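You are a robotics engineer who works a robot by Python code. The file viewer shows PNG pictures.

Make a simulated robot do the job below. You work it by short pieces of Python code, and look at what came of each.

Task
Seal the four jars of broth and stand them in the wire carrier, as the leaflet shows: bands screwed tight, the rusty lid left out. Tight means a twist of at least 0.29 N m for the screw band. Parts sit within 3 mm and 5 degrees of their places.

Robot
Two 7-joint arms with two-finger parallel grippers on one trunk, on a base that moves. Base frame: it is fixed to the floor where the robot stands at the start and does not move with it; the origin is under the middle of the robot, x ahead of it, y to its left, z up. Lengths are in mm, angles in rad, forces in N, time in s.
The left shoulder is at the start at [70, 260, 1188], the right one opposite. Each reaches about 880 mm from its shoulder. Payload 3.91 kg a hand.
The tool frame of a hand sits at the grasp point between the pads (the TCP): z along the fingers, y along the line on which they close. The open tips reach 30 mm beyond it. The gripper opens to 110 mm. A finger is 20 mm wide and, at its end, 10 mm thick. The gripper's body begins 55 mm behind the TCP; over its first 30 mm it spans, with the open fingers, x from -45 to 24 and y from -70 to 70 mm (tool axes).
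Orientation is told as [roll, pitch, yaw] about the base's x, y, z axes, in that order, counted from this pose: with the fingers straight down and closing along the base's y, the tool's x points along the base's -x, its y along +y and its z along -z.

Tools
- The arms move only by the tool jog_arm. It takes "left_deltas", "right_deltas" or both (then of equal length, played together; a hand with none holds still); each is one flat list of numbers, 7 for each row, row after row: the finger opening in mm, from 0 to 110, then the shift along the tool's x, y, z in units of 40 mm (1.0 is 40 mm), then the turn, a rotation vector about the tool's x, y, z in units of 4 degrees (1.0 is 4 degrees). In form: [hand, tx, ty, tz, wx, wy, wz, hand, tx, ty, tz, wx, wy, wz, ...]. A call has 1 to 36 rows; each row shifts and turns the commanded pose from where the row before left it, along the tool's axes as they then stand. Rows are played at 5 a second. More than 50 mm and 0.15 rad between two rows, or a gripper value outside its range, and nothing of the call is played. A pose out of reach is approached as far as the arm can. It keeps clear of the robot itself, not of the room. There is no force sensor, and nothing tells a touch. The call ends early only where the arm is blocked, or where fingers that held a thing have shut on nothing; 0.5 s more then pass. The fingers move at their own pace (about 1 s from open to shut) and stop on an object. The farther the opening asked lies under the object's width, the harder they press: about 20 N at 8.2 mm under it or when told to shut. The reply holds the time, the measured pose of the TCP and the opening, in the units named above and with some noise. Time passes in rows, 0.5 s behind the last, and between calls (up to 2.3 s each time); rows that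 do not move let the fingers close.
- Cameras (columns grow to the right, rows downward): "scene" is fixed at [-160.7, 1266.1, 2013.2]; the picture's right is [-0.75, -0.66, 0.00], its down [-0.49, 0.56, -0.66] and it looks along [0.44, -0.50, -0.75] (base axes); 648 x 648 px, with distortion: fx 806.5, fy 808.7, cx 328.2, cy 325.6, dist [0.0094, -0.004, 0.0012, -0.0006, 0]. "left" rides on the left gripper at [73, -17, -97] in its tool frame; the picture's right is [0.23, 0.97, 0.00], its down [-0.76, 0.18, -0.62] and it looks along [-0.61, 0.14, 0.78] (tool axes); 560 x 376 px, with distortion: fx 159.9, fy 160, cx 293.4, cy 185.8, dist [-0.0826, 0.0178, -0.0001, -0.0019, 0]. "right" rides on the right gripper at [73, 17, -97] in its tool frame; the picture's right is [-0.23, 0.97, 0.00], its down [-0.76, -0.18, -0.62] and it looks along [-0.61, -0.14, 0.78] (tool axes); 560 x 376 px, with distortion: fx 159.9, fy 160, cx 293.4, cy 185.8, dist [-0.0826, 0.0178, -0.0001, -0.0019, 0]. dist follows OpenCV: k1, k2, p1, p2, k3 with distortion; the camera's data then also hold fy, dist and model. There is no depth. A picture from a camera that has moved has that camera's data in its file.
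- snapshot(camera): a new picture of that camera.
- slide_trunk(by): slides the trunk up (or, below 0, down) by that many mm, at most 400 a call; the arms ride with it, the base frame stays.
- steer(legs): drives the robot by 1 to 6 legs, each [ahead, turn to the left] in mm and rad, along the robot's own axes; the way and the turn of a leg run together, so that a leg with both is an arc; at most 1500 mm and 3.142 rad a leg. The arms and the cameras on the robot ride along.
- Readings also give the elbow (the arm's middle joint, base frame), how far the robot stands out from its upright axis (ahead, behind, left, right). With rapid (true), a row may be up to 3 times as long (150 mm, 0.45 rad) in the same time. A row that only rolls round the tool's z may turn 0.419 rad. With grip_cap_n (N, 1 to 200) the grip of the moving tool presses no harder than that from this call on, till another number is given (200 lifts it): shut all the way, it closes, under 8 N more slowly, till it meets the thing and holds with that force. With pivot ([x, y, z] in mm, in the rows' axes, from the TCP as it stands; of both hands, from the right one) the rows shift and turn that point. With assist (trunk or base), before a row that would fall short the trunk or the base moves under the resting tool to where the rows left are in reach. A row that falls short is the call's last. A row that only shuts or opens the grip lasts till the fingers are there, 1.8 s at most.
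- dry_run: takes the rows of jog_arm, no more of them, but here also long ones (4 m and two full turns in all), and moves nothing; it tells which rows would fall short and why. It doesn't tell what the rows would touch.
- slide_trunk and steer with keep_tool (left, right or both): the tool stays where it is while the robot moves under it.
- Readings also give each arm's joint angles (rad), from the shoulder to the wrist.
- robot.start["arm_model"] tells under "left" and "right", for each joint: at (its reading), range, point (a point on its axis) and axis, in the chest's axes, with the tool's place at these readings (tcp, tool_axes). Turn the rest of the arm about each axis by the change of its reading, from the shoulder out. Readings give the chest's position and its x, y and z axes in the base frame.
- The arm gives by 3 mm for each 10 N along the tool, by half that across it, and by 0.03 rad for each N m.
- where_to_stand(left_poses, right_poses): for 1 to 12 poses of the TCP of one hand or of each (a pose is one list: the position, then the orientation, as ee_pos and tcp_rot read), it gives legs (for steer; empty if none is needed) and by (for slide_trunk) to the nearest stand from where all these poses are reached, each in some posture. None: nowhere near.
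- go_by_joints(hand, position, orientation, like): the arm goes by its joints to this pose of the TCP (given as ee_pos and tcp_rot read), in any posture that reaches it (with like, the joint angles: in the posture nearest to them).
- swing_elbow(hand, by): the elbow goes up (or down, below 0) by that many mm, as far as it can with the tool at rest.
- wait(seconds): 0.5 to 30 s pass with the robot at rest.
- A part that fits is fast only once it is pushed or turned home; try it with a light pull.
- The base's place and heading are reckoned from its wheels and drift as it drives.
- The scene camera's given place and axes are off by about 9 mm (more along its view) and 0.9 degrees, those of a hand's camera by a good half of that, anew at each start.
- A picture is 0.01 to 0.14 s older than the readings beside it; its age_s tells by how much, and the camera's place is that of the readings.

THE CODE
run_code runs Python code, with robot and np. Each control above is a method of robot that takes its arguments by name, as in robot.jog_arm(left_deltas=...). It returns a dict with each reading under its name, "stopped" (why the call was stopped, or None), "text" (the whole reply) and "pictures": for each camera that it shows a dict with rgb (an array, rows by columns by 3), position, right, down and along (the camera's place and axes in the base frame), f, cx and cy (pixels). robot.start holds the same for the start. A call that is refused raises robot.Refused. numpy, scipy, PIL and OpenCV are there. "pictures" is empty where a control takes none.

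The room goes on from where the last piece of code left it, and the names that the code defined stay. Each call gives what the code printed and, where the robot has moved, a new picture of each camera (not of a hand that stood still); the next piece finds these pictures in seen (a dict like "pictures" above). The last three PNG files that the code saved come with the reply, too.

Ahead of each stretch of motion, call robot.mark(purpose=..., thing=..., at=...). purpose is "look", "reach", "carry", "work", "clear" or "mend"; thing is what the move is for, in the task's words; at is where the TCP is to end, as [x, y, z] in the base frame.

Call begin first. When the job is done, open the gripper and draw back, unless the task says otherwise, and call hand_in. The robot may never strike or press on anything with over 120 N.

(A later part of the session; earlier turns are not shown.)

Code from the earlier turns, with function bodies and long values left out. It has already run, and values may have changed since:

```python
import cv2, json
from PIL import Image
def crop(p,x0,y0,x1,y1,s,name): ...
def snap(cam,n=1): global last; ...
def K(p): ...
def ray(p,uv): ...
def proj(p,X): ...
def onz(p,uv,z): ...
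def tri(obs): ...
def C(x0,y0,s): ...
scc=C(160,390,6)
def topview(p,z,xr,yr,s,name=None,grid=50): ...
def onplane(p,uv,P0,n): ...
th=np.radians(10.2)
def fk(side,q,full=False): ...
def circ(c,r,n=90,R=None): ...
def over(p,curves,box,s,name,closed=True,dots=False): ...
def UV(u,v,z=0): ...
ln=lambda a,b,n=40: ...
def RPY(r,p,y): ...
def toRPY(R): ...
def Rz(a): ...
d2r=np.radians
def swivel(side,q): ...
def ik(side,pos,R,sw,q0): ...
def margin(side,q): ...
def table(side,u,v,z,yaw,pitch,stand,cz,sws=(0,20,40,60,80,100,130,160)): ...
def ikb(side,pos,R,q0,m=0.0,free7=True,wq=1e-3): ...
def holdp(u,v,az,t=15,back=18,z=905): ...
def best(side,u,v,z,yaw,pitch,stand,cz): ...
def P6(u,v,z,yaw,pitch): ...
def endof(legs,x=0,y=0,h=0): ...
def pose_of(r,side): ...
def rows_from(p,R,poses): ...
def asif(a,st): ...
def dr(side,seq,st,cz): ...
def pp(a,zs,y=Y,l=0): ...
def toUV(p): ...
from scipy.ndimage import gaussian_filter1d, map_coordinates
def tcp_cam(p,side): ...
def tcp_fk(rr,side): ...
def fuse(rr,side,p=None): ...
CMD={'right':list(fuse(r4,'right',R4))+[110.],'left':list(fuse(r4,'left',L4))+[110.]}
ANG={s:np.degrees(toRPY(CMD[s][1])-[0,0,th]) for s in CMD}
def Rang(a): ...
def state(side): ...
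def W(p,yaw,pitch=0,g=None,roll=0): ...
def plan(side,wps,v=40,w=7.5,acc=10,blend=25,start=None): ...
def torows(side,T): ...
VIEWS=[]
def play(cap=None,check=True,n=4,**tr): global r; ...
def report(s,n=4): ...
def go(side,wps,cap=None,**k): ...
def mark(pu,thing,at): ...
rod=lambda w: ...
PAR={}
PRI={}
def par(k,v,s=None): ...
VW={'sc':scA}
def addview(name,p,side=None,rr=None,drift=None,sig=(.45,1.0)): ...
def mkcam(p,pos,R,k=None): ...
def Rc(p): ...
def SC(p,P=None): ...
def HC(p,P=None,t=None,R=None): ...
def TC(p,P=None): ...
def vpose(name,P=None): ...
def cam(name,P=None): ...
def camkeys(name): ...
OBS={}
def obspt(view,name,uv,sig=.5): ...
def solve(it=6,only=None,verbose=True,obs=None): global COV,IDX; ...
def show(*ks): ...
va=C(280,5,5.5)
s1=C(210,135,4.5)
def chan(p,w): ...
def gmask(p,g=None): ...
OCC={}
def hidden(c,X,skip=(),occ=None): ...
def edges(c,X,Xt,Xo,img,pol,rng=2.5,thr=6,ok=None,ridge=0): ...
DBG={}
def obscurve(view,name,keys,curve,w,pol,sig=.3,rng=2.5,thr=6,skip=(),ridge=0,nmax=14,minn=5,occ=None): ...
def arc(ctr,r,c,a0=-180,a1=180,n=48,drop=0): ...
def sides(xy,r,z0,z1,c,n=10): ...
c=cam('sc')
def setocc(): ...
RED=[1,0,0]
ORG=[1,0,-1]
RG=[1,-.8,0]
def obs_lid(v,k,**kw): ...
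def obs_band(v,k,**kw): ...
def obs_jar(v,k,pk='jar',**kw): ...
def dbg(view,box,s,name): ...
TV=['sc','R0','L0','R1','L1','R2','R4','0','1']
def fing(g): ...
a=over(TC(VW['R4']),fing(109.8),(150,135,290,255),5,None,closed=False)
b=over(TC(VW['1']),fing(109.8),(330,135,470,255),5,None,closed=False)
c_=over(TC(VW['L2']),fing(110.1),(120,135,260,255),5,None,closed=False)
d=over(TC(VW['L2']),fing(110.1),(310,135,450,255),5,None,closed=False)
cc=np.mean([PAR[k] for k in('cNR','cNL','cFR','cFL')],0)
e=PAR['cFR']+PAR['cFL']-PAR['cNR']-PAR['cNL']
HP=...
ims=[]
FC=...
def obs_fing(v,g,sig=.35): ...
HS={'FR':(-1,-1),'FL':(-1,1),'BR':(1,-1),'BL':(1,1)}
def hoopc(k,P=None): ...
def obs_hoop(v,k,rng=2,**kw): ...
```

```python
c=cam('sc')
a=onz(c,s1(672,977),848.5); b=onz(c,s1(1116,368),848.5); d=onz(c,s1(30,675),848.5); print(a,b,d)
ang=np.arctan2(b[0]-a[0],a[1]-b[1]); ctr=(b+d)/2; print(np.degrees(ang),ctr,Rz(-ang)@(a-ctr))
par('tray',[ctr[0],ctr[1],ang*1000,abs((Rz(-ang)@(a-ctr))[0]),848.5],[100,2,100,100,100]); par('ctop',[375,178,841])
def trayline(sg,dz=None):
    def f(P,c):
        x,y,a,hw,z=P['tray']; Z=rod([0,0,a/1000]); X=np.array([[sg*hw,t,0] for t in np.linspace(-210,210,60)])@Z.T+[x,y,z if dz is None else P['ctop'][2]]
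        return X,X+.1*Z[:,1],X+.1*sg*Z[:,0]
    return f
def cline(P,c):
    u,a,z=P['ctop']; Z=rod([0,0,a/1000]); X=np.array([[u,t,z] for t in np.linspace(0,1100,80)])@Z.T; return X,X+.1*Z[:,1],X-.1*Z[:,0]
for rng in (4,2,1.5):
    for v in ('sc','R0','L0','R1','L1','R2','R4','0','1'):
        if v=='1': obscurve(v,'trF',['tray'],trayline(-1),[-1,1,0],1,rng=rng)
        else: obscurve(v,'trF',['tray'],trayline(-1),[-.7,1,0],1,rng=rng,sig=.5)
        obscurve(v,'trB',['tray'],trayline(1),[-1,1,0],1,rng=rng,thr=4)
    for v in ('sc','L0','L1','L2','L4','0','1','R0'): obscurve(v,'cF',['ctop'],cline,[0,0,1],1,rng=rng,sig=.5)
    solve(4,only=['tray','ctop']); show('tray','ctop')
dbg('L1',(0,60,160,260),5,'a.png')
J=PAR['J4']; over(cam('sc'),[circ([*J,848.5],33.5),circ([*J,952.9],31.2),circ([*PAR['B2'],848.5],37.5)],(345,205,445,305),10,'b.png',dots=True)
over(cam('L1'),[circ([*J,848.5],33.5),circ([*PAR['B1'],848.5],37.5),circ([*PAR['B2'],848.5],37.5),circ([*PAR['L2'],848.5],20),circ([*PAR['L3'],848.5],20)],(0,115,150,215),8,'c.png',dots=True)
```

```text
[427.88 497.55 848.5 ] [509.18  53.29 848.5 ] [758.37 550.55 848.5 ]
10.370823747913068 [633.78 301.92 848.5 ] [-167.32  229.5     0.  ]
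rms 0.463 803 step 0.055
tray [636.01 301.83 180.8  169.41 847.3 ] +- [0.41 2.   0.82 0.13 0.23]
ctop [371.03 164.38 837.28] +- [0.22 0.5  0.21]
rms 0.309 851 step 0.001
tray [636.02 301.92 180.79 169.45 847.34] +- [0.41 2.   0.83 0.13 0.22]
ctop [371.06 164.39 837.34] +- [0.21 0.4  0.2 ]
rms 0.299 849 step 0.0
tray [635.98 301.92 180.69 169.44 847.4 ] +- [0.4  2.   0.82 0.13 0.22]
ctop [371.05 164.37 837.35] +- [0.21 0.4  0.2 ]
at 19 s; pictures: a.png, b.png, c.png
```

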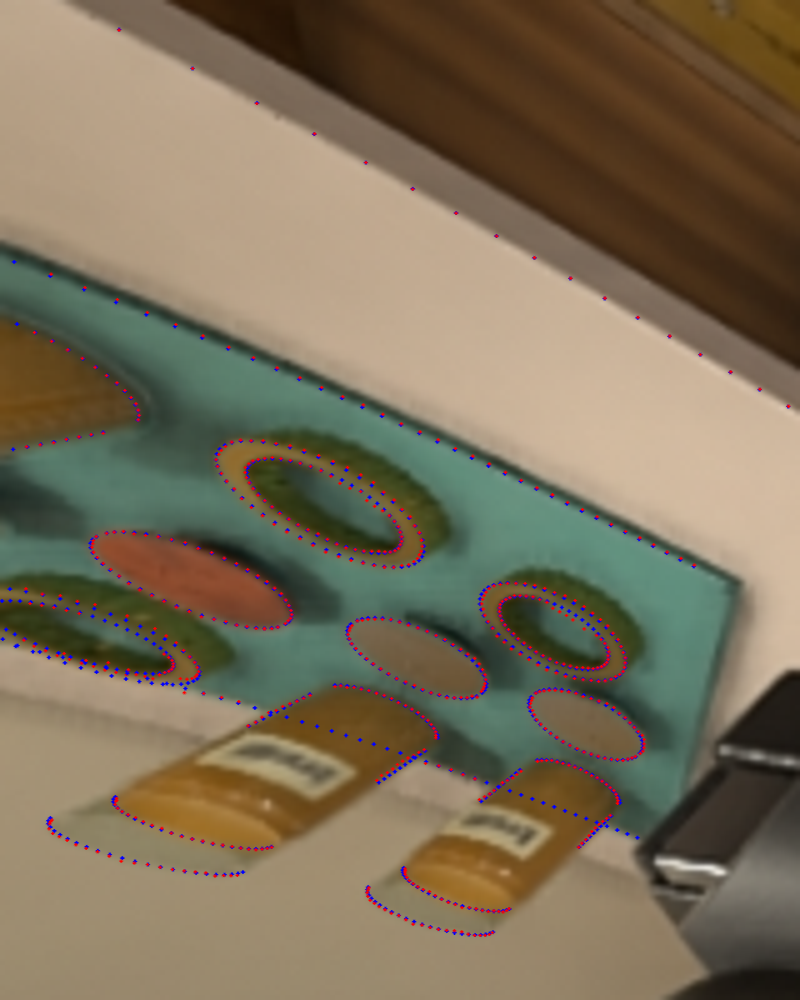

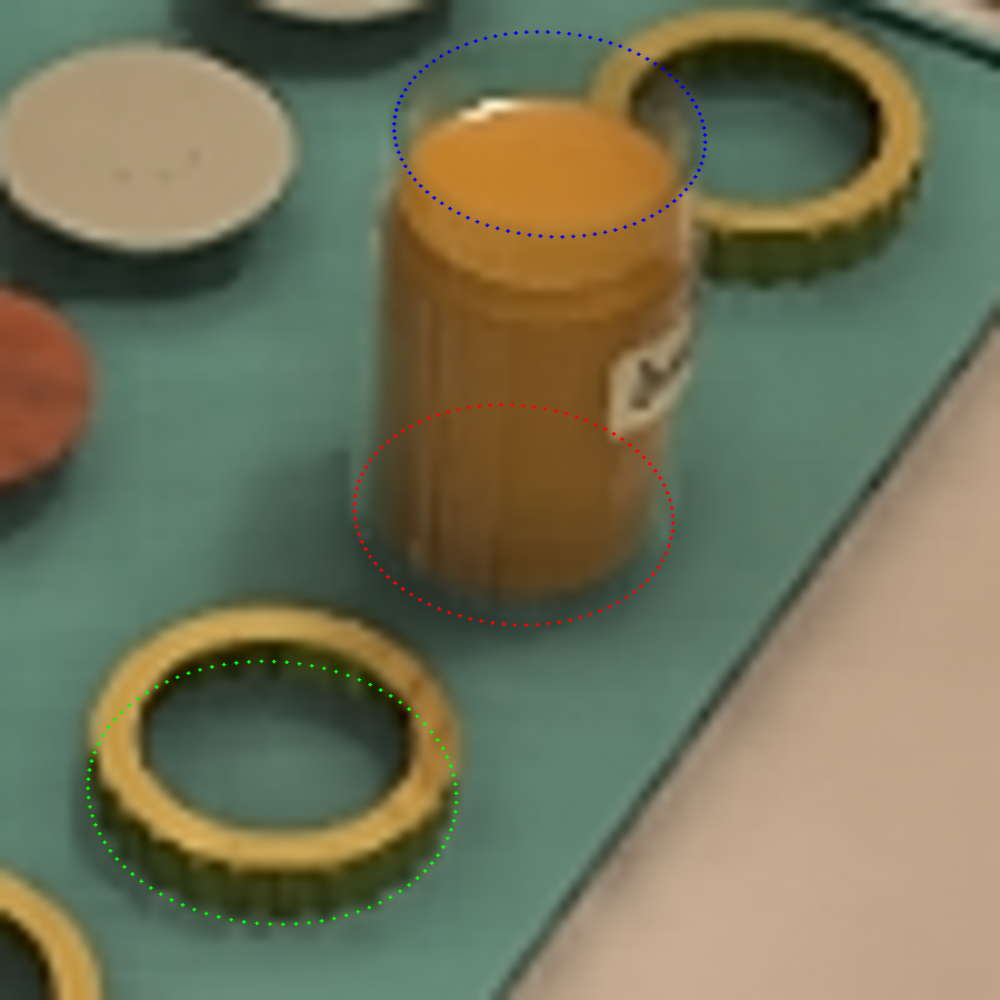

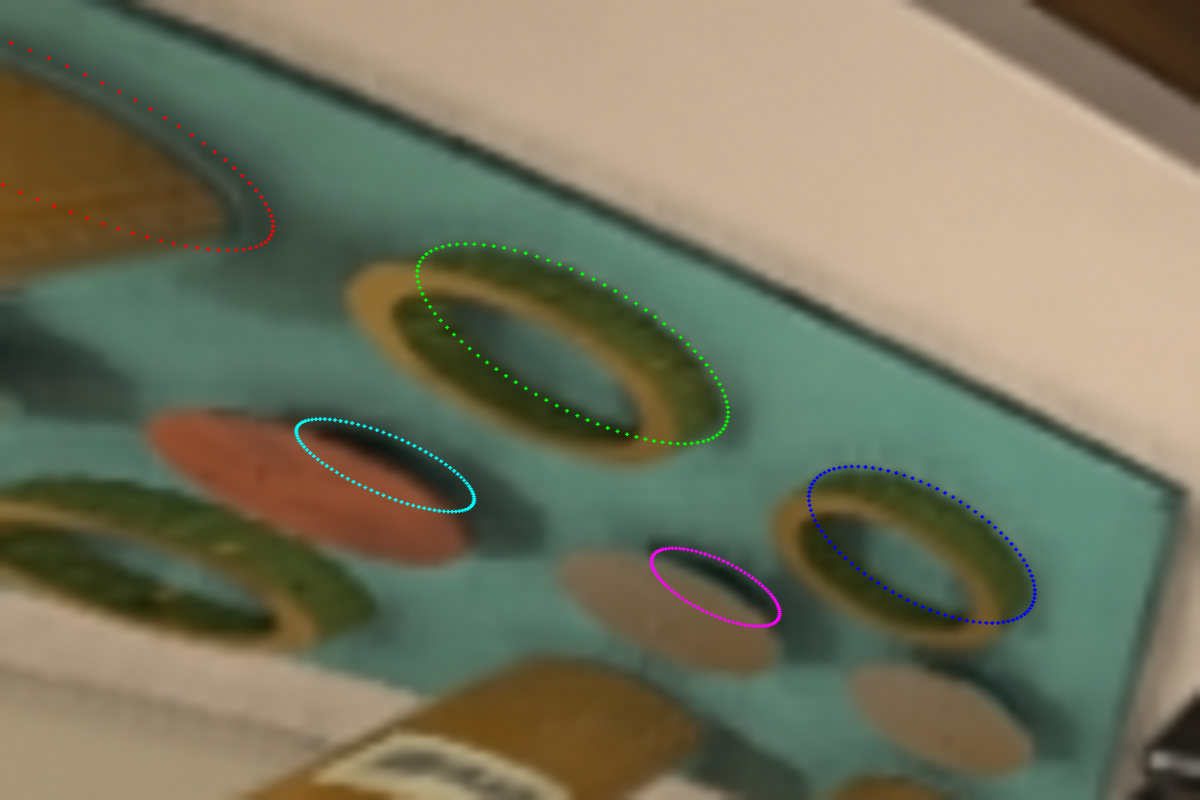

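```python
for k in [k for k in OBS if k[1] in('trF','trB','cF')]: del OBS[k]; DBG.pop(k,None)
P3=lambda xy,z: np.array([xy[0],xy[1],z],float)
J=PAR['J1']; mark('reach','first jar of broth',P3(J,930))
go('right',[W(P3(J,1000),-100,0,92),W(P3(J,930),-100)],blend=35)
```

```text
#2 right t 22.0 uv [793.87 352.21 931.41] err [ 0.62 -0.93  1.41] mrad [ 2.65  0.33 -1.92] g 93.3 
    q [ 1.61  0.73 -2.12  1.07 -1.12  0.27 -2.11] elb [ 600.  247. 1284.] cz 1288.8
at 22 s; pictures: scene, right
```

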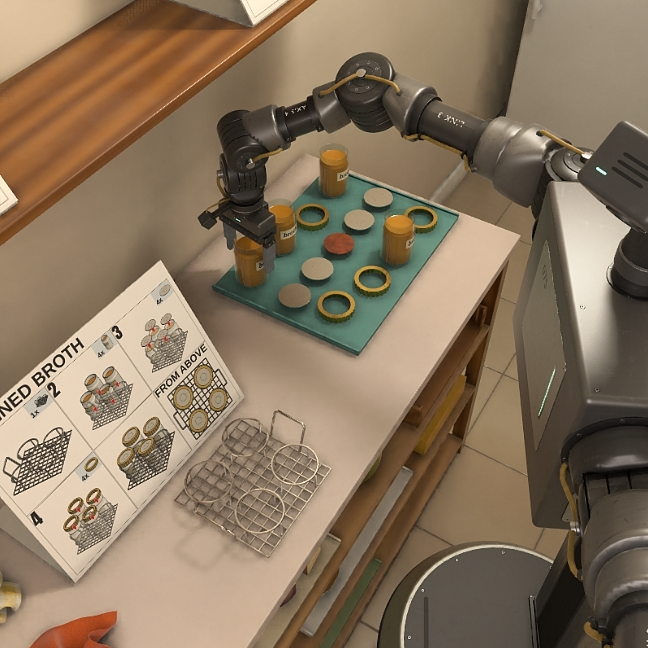

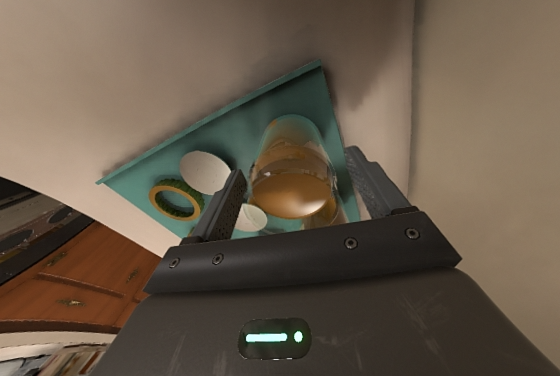

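```python
def trayview(i,lids=(1,2,3,4,5),bands=(1,2,3,4),jars=(),rng=2):
    v=str(i)
    if v not in VW: addview(v,VIEWS[i])
    for k in lids: obs_lid(v,'L%d'%k,rng=rng)
    for k in bands: obs_band(v,'B%d'%k,rng=rng)
    for k in jars: obs_jar(v,'J%d'%k,rng=rng)
trayview(2,jars=(1,)); solve(3); trayview(2,jars=(1,)); solve(3)
show('v0','v1','v2','mright','lid','band','jar','J1','car','hoop','grid')
dbg('2',(140,95,380,255),5,'a.png')
J=PAR['J1']; t,R=vpose('2'); print(R.T@(P3(J,930)-t))
over(cam('2'),[circ([*J,849.5],33),circ([*J,PAR['jar'][4]],31.2),circ([*J,925],33)],(215,95,380,255),6,'b.png',dots=True)
```

```text
rms 0.431 5834 step 0.058
rms 0.431 5831 step 0.005
v0 [-0.07 -0.25 -0.27  0.43  0.34  0.51] +- [0.33 0.32 0.3  0.66 0.86 0.7 ]
v1 [-0.11  0.27 -0.45  0.61  0.07 -0.23] +- [0.32 0.32 0.33 0.85 0.89 0.85]
v2 [ 0.06  0.23 -0.15 -0.08  0.29 -1.15] +- [0.38 0.35 0.31 0.96 0.8  0.87]
mright [ 1.28 -0.46  4.57 -3.72  0.76 -4.21] +- [0.29 0.16 0.42 0.6  1.18 0.98]
lid [865.93  32.16   1.34] +- [0.54 0.1  0.22]
band [864.58  27.87  37.05] +- [0.52 0.06 0.08]
jar [854.66  30.27 938.13  27.86 953.25  31.12] +- [0.54 0.08 0.51 0.13 0.53 0.21]
J1 [718.03 488.41] +- [0.36 0.44]
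car [383.11 828.8  157.42] +- [0.46 0.41 1.77]
hoop [879.49  49.78  37.92] +- [0.65 0.11 0.1 ]
grid [842.55  92.91] +- [0.86 0.3 ]
[ 0.94 -0.98  1.27]
at 22 s; pictures: a.png, b.png
```

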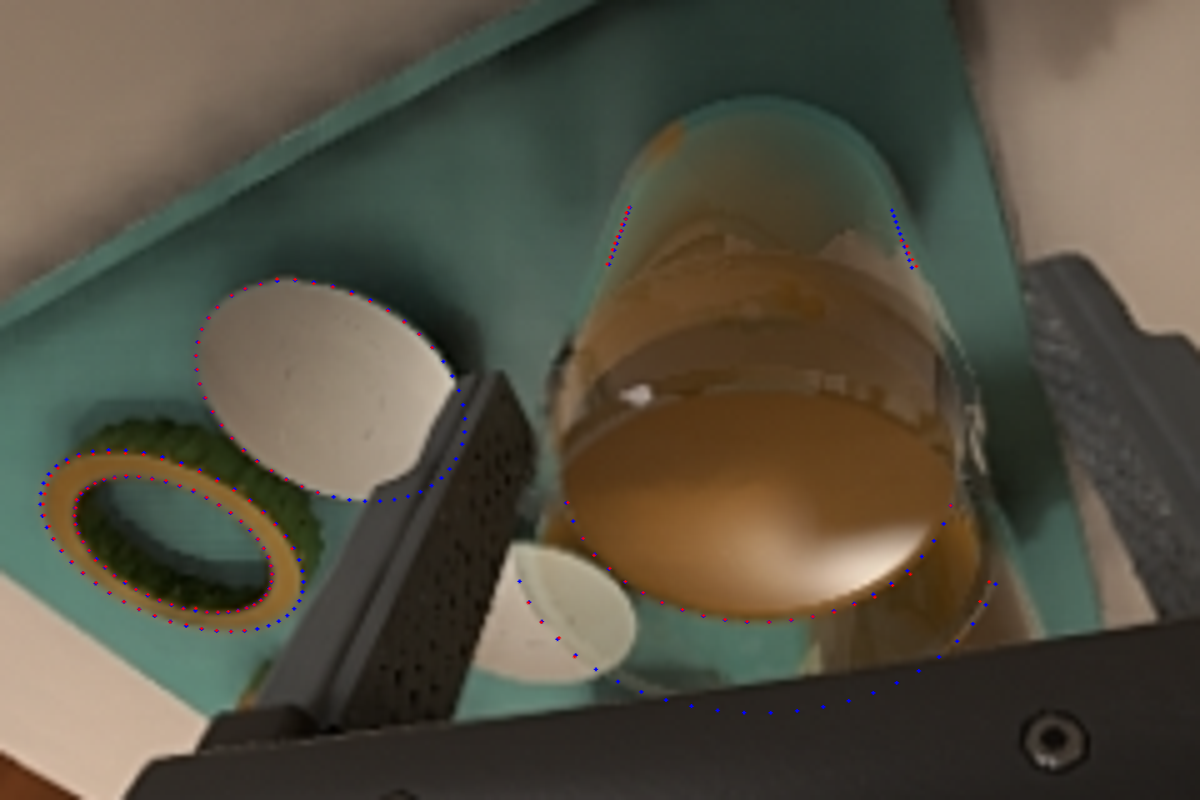

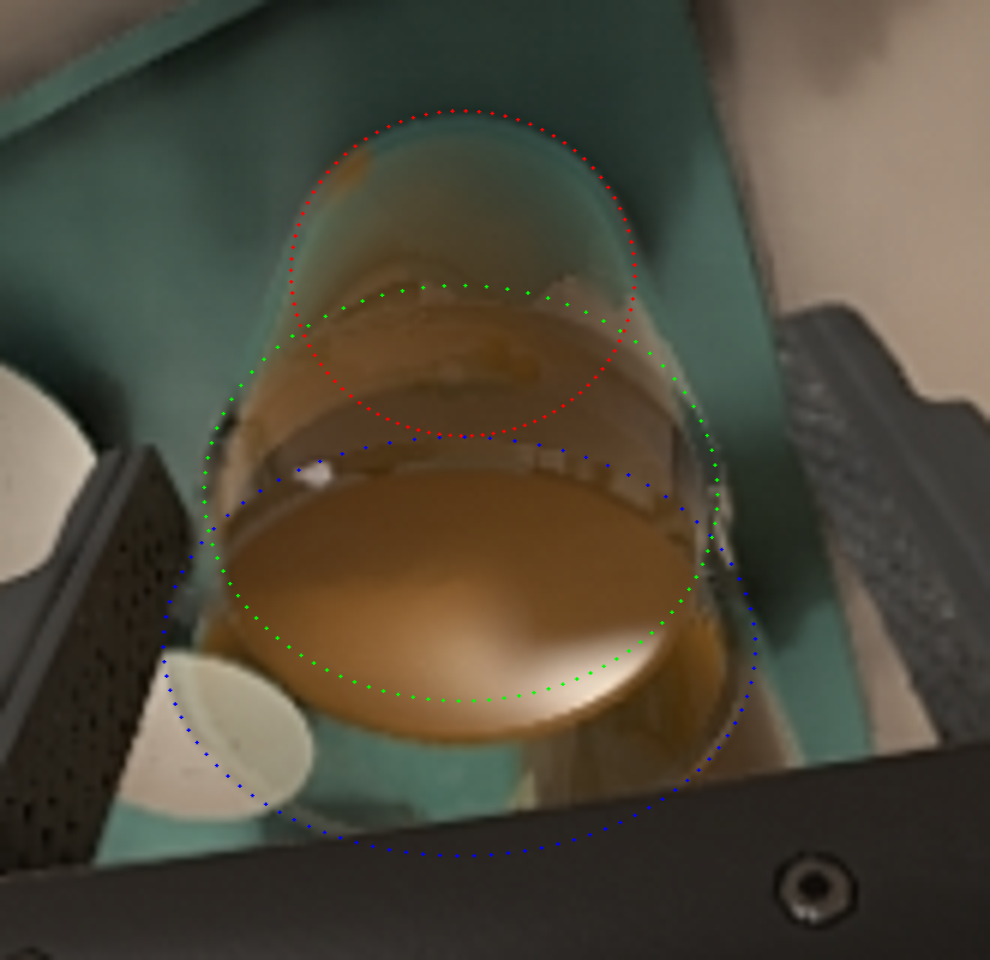

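```python
def rebase(s,dp,dw=(0,0,0)):
    CMD[s][0]=CMD[s][0]+np.array(dp); CMD[s][1]=rod(np.array(dw)/1000)@CMD[s][1]
    a=np.degrees(toRPY(CMD[s][1])-[0,0,th]); a[2]+=360*np.round((ANG[s][2]-a[2])/360); ANG[s]=a
rebase('right',[.45,-.55,.9],[.4,1.3,-1.7])
def grip(side,g,cap=None,extra=1,pre=None):
    a=state(side); T=[]
    if pre is not None: b=pre.copy(); b[6]=a[6]; a=b; T.append(a.copy())
    a[6]=g; T+= [a.copy()]*(1+extra)
    return play(cap=cap,check=False,**{side:np.array(T)})
grip('right',0,pre=W(P3(PAR['J1'],930),-100))
```

```text
#3 right t 23.5 uv [793.12 352.94 930.45] err [ 0.06 -0.59  0.45] mrad [ 3.48  0.27 -2.63] g 67.7 
    q [ 1.61  0.73 -2.12  1.07 -1.11  0.27 -2.11] elb [ 600.  246. 1287.] cz 1288.8
at 24 s; pictures: scene, right
```

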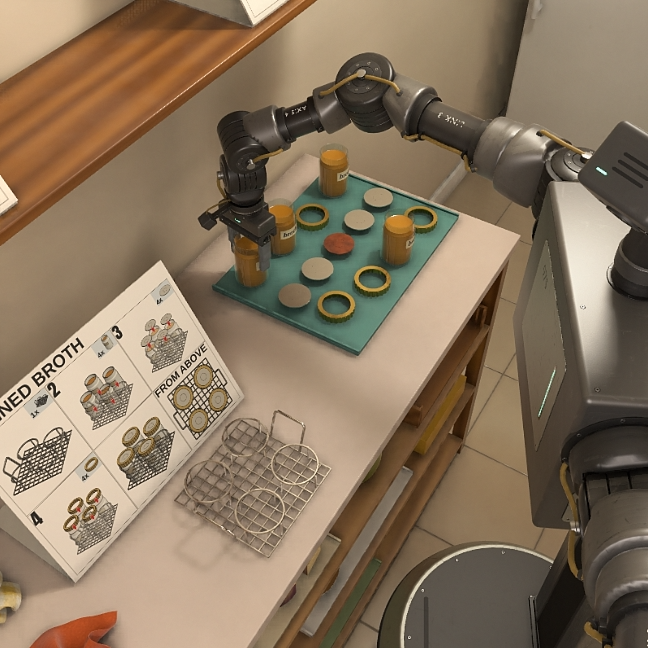

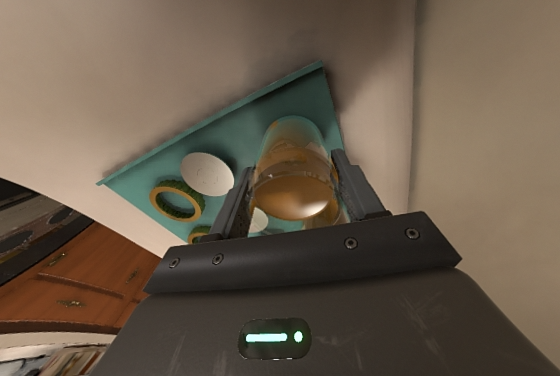

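```python
H=hoopc('BL'); J=PAR['J1']; print(toUV(H))
mark('carry','first jar of broth',P3(H,924))
go('right',[W(P3(J,990),-100),W(UV(578,510,1000),-100),W(P3(H,1000),-100),W(P3(H,971),-100)],blend=35,v=36,acc=9)
```

```text
[574.61 796.61 879.49]
#4 right t 29.0 uv [574.67 796.62 969.21] err [ 0.05  0.02 -1.79] mrad [ 2.1  -0.32 -2.85] g 67.7 
    q [ 1.65 -0.19 -2.04  0.96 -1.21  0.33 -1.31] elb [ 510.  571. 1302.] cz 1286.8
at 29 s; pictures: scene, right
```

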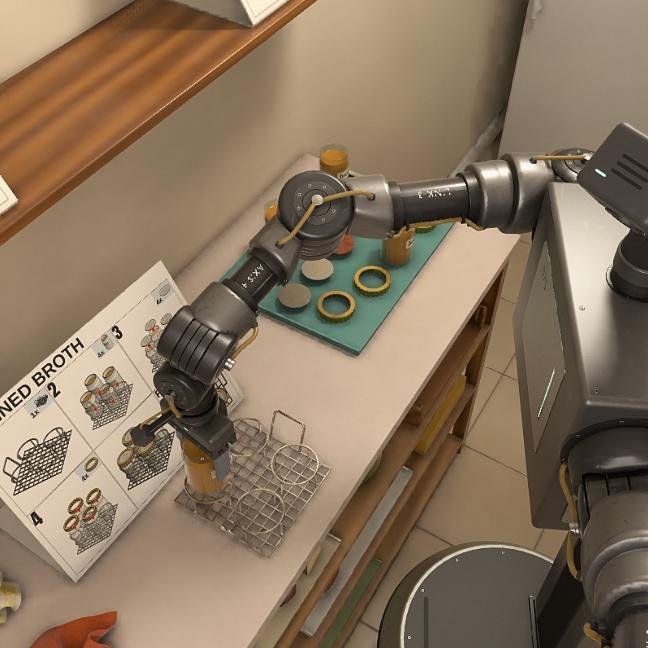

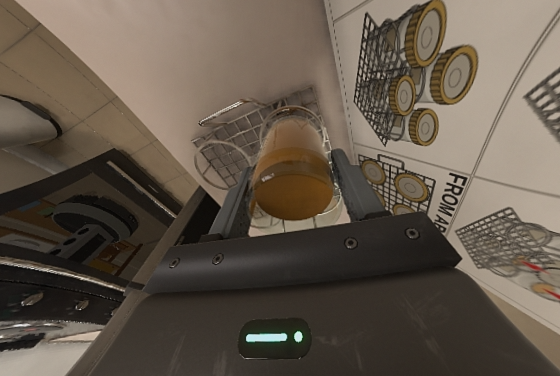

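```python
addview('4',VIEWS[4]); c=cam('4'); t,R=vpose('4')
def jarcurves(t,R,off=(0.6,0,0),zb=80.5):
    f=lambda z,r:circ(t+R@(np.array(off)+[0,0,z]),r,R=R)
    return [f(zb,34),f(zb-5,30.2),f(zb-88.3,27.9)]
def gridc(): return np.concatenate([ln(PAR[a],PAR[b],11) for a,b in (('cNR','cNL'),('cNL','cFL'),('cFL','cFR'),('cFR','cNR'))])
hc=[circ(hoopc(k),37.9,60) for k in HS]
cv=jarcurves(t,R)+[np.concatenate(hc),gridc(),np.array([PAR['hL1'],PAR['hL2'],PAR['lf1'],PAR['lf2'],PAR['lf4']])]
over(c,cv,(180,70,430,240),5.5,'a.png',dots=True)
s=SC(snap('scene',8)); over(s,cv,(160,420,300,565),7,'b.png',dots=True)
crop(c,330,0,560,300,4,'c.png')
```

```text
at 29 s; pictures: a.png, b.png, c.png
```

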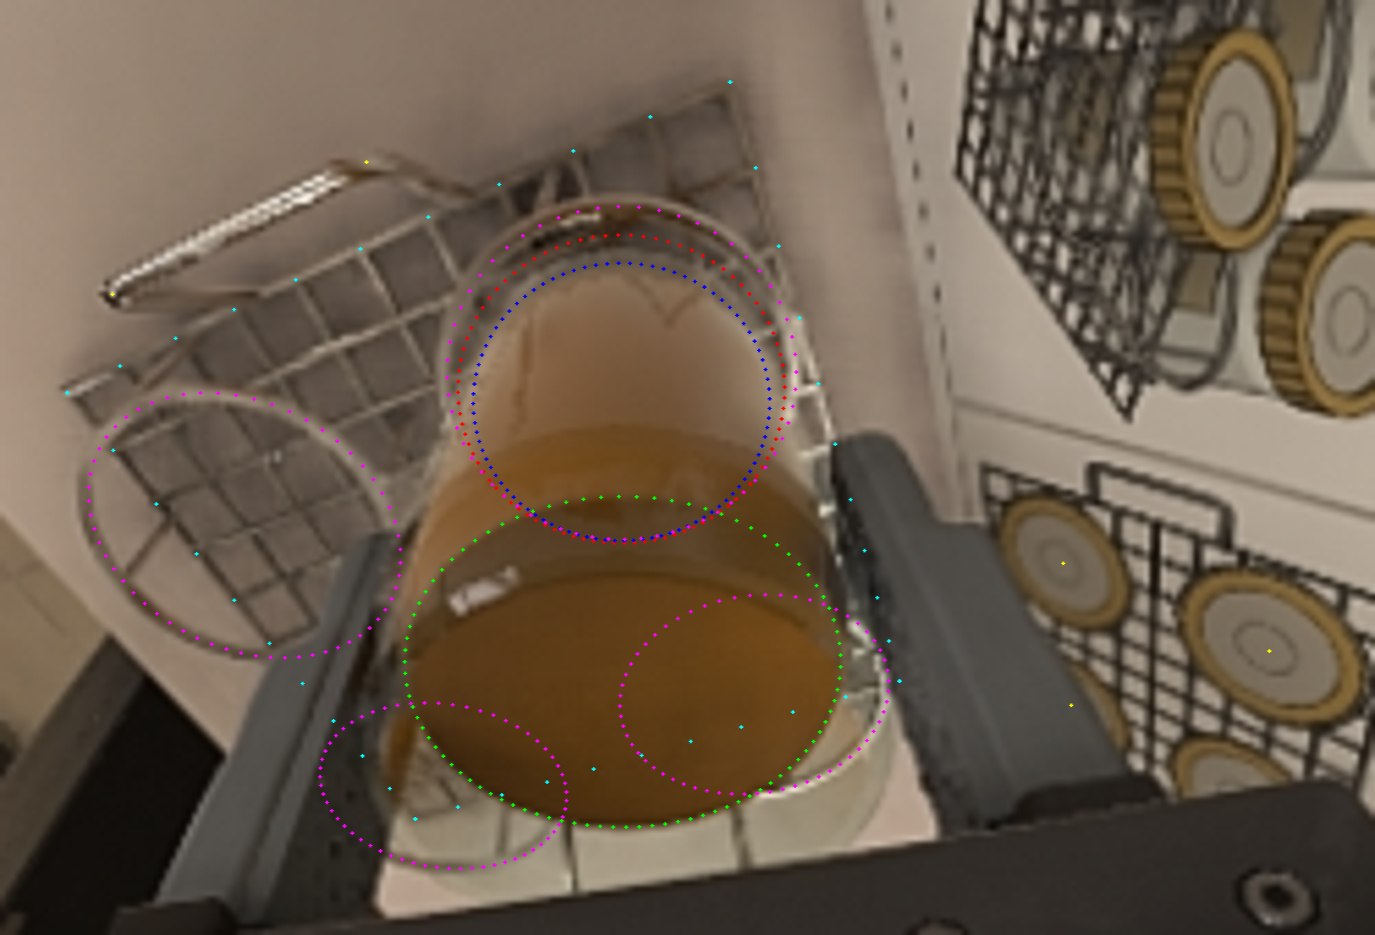

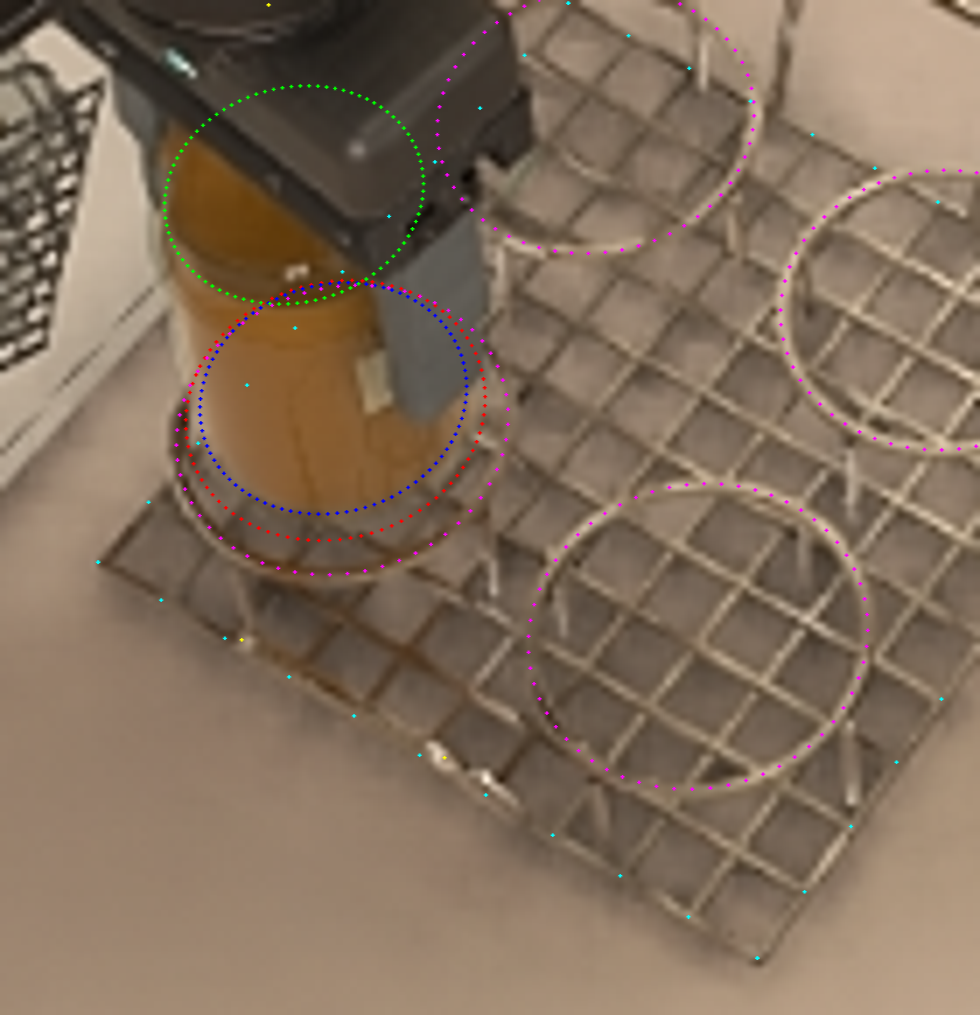

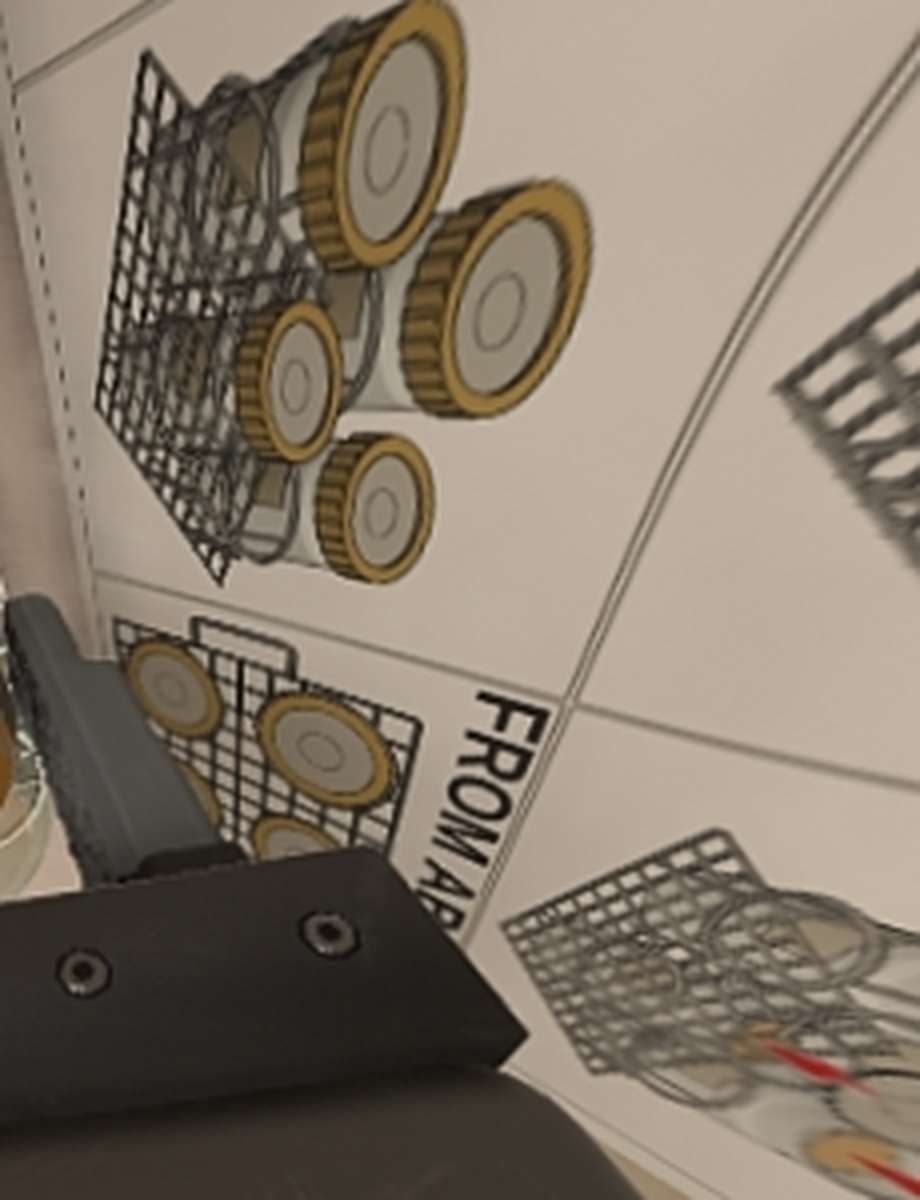

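```python
f=C(180,70,5.5)
for k,uv in dict(cNL=(63,389),cFL=(728,89),hL1=(108,294),hL2=(366,161),lf2=(1060,563),lf4=(1265,648)).items(): obspt('4',k,f(*uv))
del OCC['J1']; H=hoopc('BL')
for k in HS: obs_hoop('4',k,occ={'a':(H[0],H[1],888,992,35)})
solve(3); show('v4','v0','car','hoop','grid'); print(toUV(hoopc('BL')),toUV(vpose('4')[0]))
dbg('4',(180,70,430,240),5.5,'a.png')
```

```text
rms 0.437 5883 step 0.085
v4 [ 0.21 -0.16 -0.18 -0.13 -0.42  0.2 ] +- [0.35 0.35 0.36 0.99 0.97 0.95]
v0 [-0.16 -0.2  -0.13  0.49  0.48  0.51] +- [0.31 0.3  0.28 0.64 0.85 0.67]
car [382.96 828.93 157.57] +- [0.33 0.32 1.57]
hoop [879.69  49.86  37.94] +- [0.54 0.09 0.08]
grid [842.69  92.82] +- [0.77 0.28]
[574.58 796.85 879.69] [574.85 796.43 969.03]
at 29 s; pictures: a.png
```

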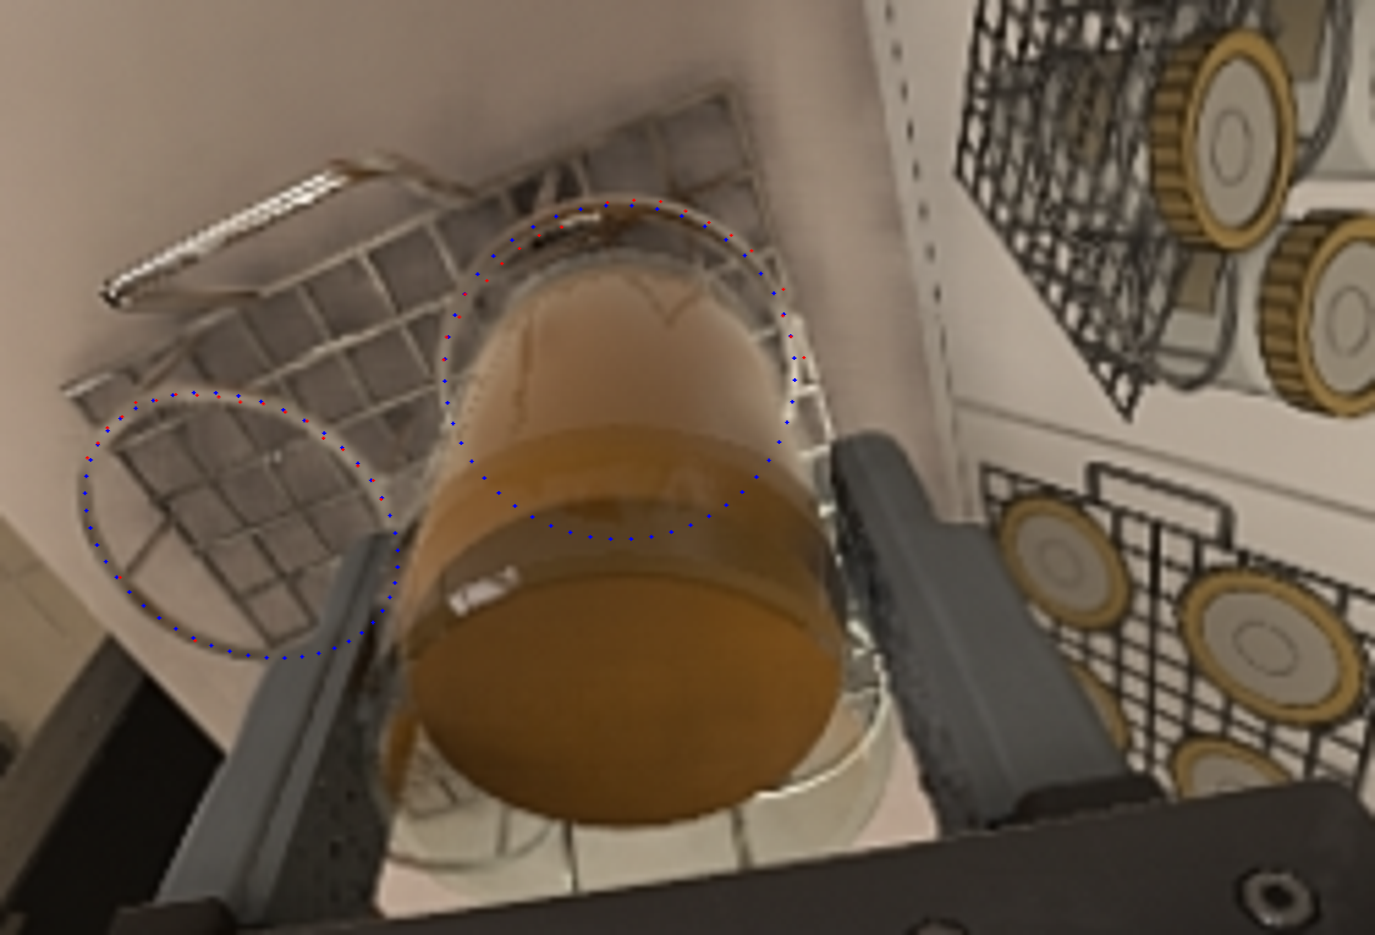

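```python
H=hoopc('BL')
go('right',[W(P3(H,924)+UV(-.2,-.3),-100)],v=11,acc=3)
```

```text
#5 right t 30.7 uv [575.08 797.6  926.22] err [0.51 1.16 2.22] mrad [ 2.93 -1.53 -3.08] g 67.7 
    q [ 1.56 -0.22 -2.09  0.88 -1.15  0.31 -1.34] elb [ 506.  579. 1270.] cz 1288.1
at 31 s; pictures: scene, right
```

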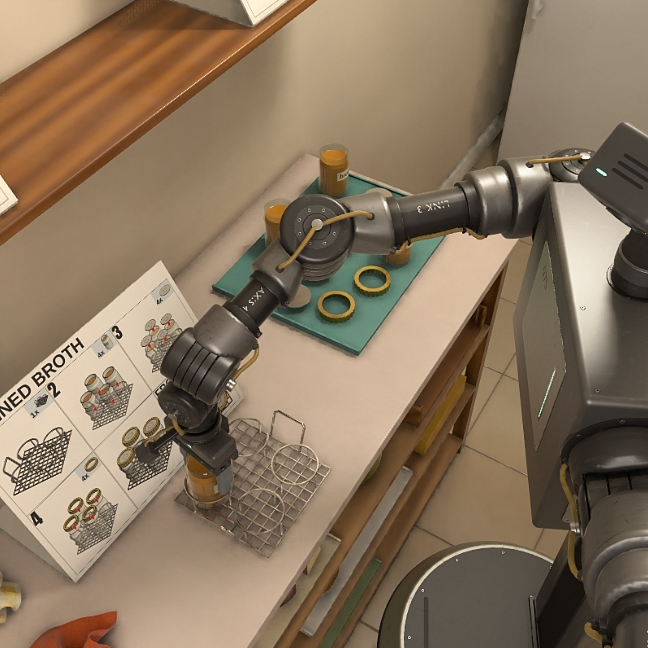

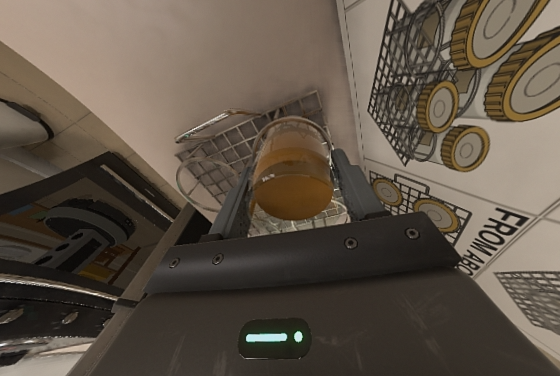

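```python
def carview(i,occ,rng=2):
    v=str(i)
    if v not in VW: addview(v,VIEWS[i])
    for k in HS: obs_hoop(v,k,occ=occ,rng=rng)
carview(5,{'a':(H[0],H[1],845,950,34)}); solve(2); show('v5','car','hoop'); print(toUV(hoopc('BL')),toUV(vpose('5')[0]))
t,R=vpose('5'); hc=[circ(hoopc(k),37.9,60) for k in HS]
cv=jarcurves(t,R)+[np.concatenate(hc),gridc(),np.array([PAR['hL1'],PAR['hL2'],PAR['lf1'],PAR['lf2'],PAR['lf4']])]
over(cam('5'),cv,(165,70,430,240),5,'a.png',dots=True)
```

```text
rms 0.441 5915 step 0.234
v5 [ 0.1  -0.55 -0.3  -0.15 -0.16 -0.02] +- [0.3  0.32 0.34 0.99 0.97 0.98]
car [382.97 829.21 158.11] +- [0.27 0.29 1.49]
hoop [879.74  49.94  37.98] +- [0.49 0.09 0.08]
[574.68 797.22 879.74] [575.08 797.04 925.92]
at 31 s; pictures: a.png
```

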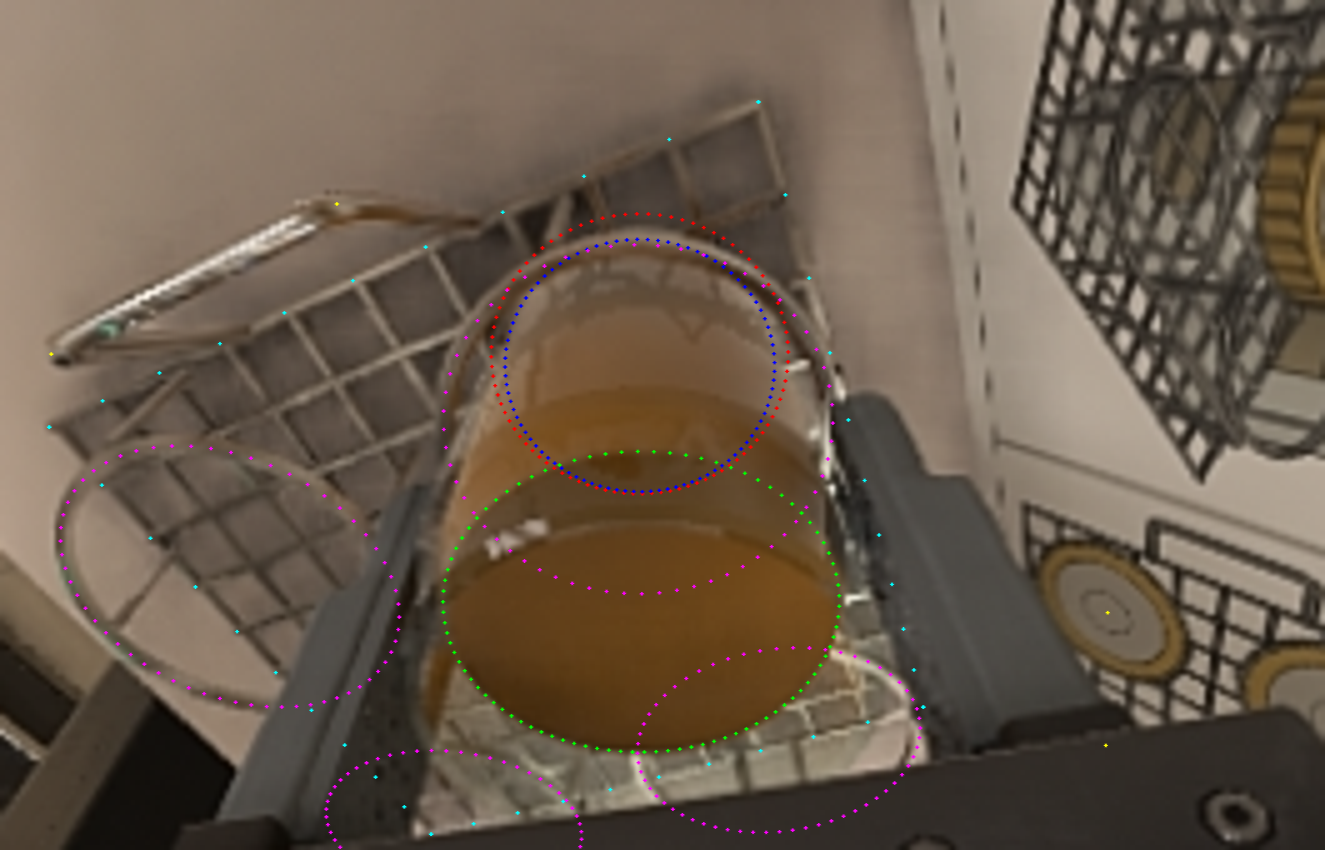

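```python
def release(side,g,wps,hold=2,**k):
    a=state(side); a[6]=g
    return play(**{side:np.r_[[a]*hold,plan(side,wps,start=a,**k)]})
mark('clear','first jar of broth',P3(H,1000))
release('right',88,[W(P3(H,1000),-100)],acc=14)
J=PAR['J2']; mark('reach','second jar of broth',P3(J,930))
go('right',[W(UV(585,520,1003),-100),W(P3(J,1003),-100,0,90),W(P3(J,930),-100)],blend=35,v=46,acc=12)
OCC.pop('J1',None); trayview(7,jars=(2,)); solve(2); show('v7','J2'); t,R=vpose('7'); print(R.T@(P3(PAR['J2'],930)-t))
dbg('7',(120,60,400,255),4.5,'a.png'); crop(VIEWS[6],190,80,400,245,6,'b.png')
```

```text
#6 right t 33.1 uv [574.52 797.43 998.79] err [-0.16  0.57 -1.21] mrad [ 2.66 -1.68 -2.79] g 88.1 
    q [ 1.7  -0.19 -2.01  0.99 -1.24  0.35 -1.31] elb [ 510.  571. 1319.] cz 1287.9
#7 right t 37.2 uv [793.86 242.25 930.21] err [ 0.71 -1.07  0.21] mrad [-2.96 -1.55 -1.43] g 90.6 
    q [ 1.65  0.89 -2.21  1.05 -1.07  0.31 -2.29] elb [ 580.  183. 1290.] cz 1288.0
rms 0.444 6213 step 0.183
v7 [-0.2   0.35  0.07  0.21  0.37 -0.59] +- [0.31 0.31 0.25 0.86 0.72 0.74]
J2 [737.88 379.98] +- [0.31 0.38]
[ 0.63 -0.34  0.28]
at 37 s; pictures: scene, right, a.png, b.png
```

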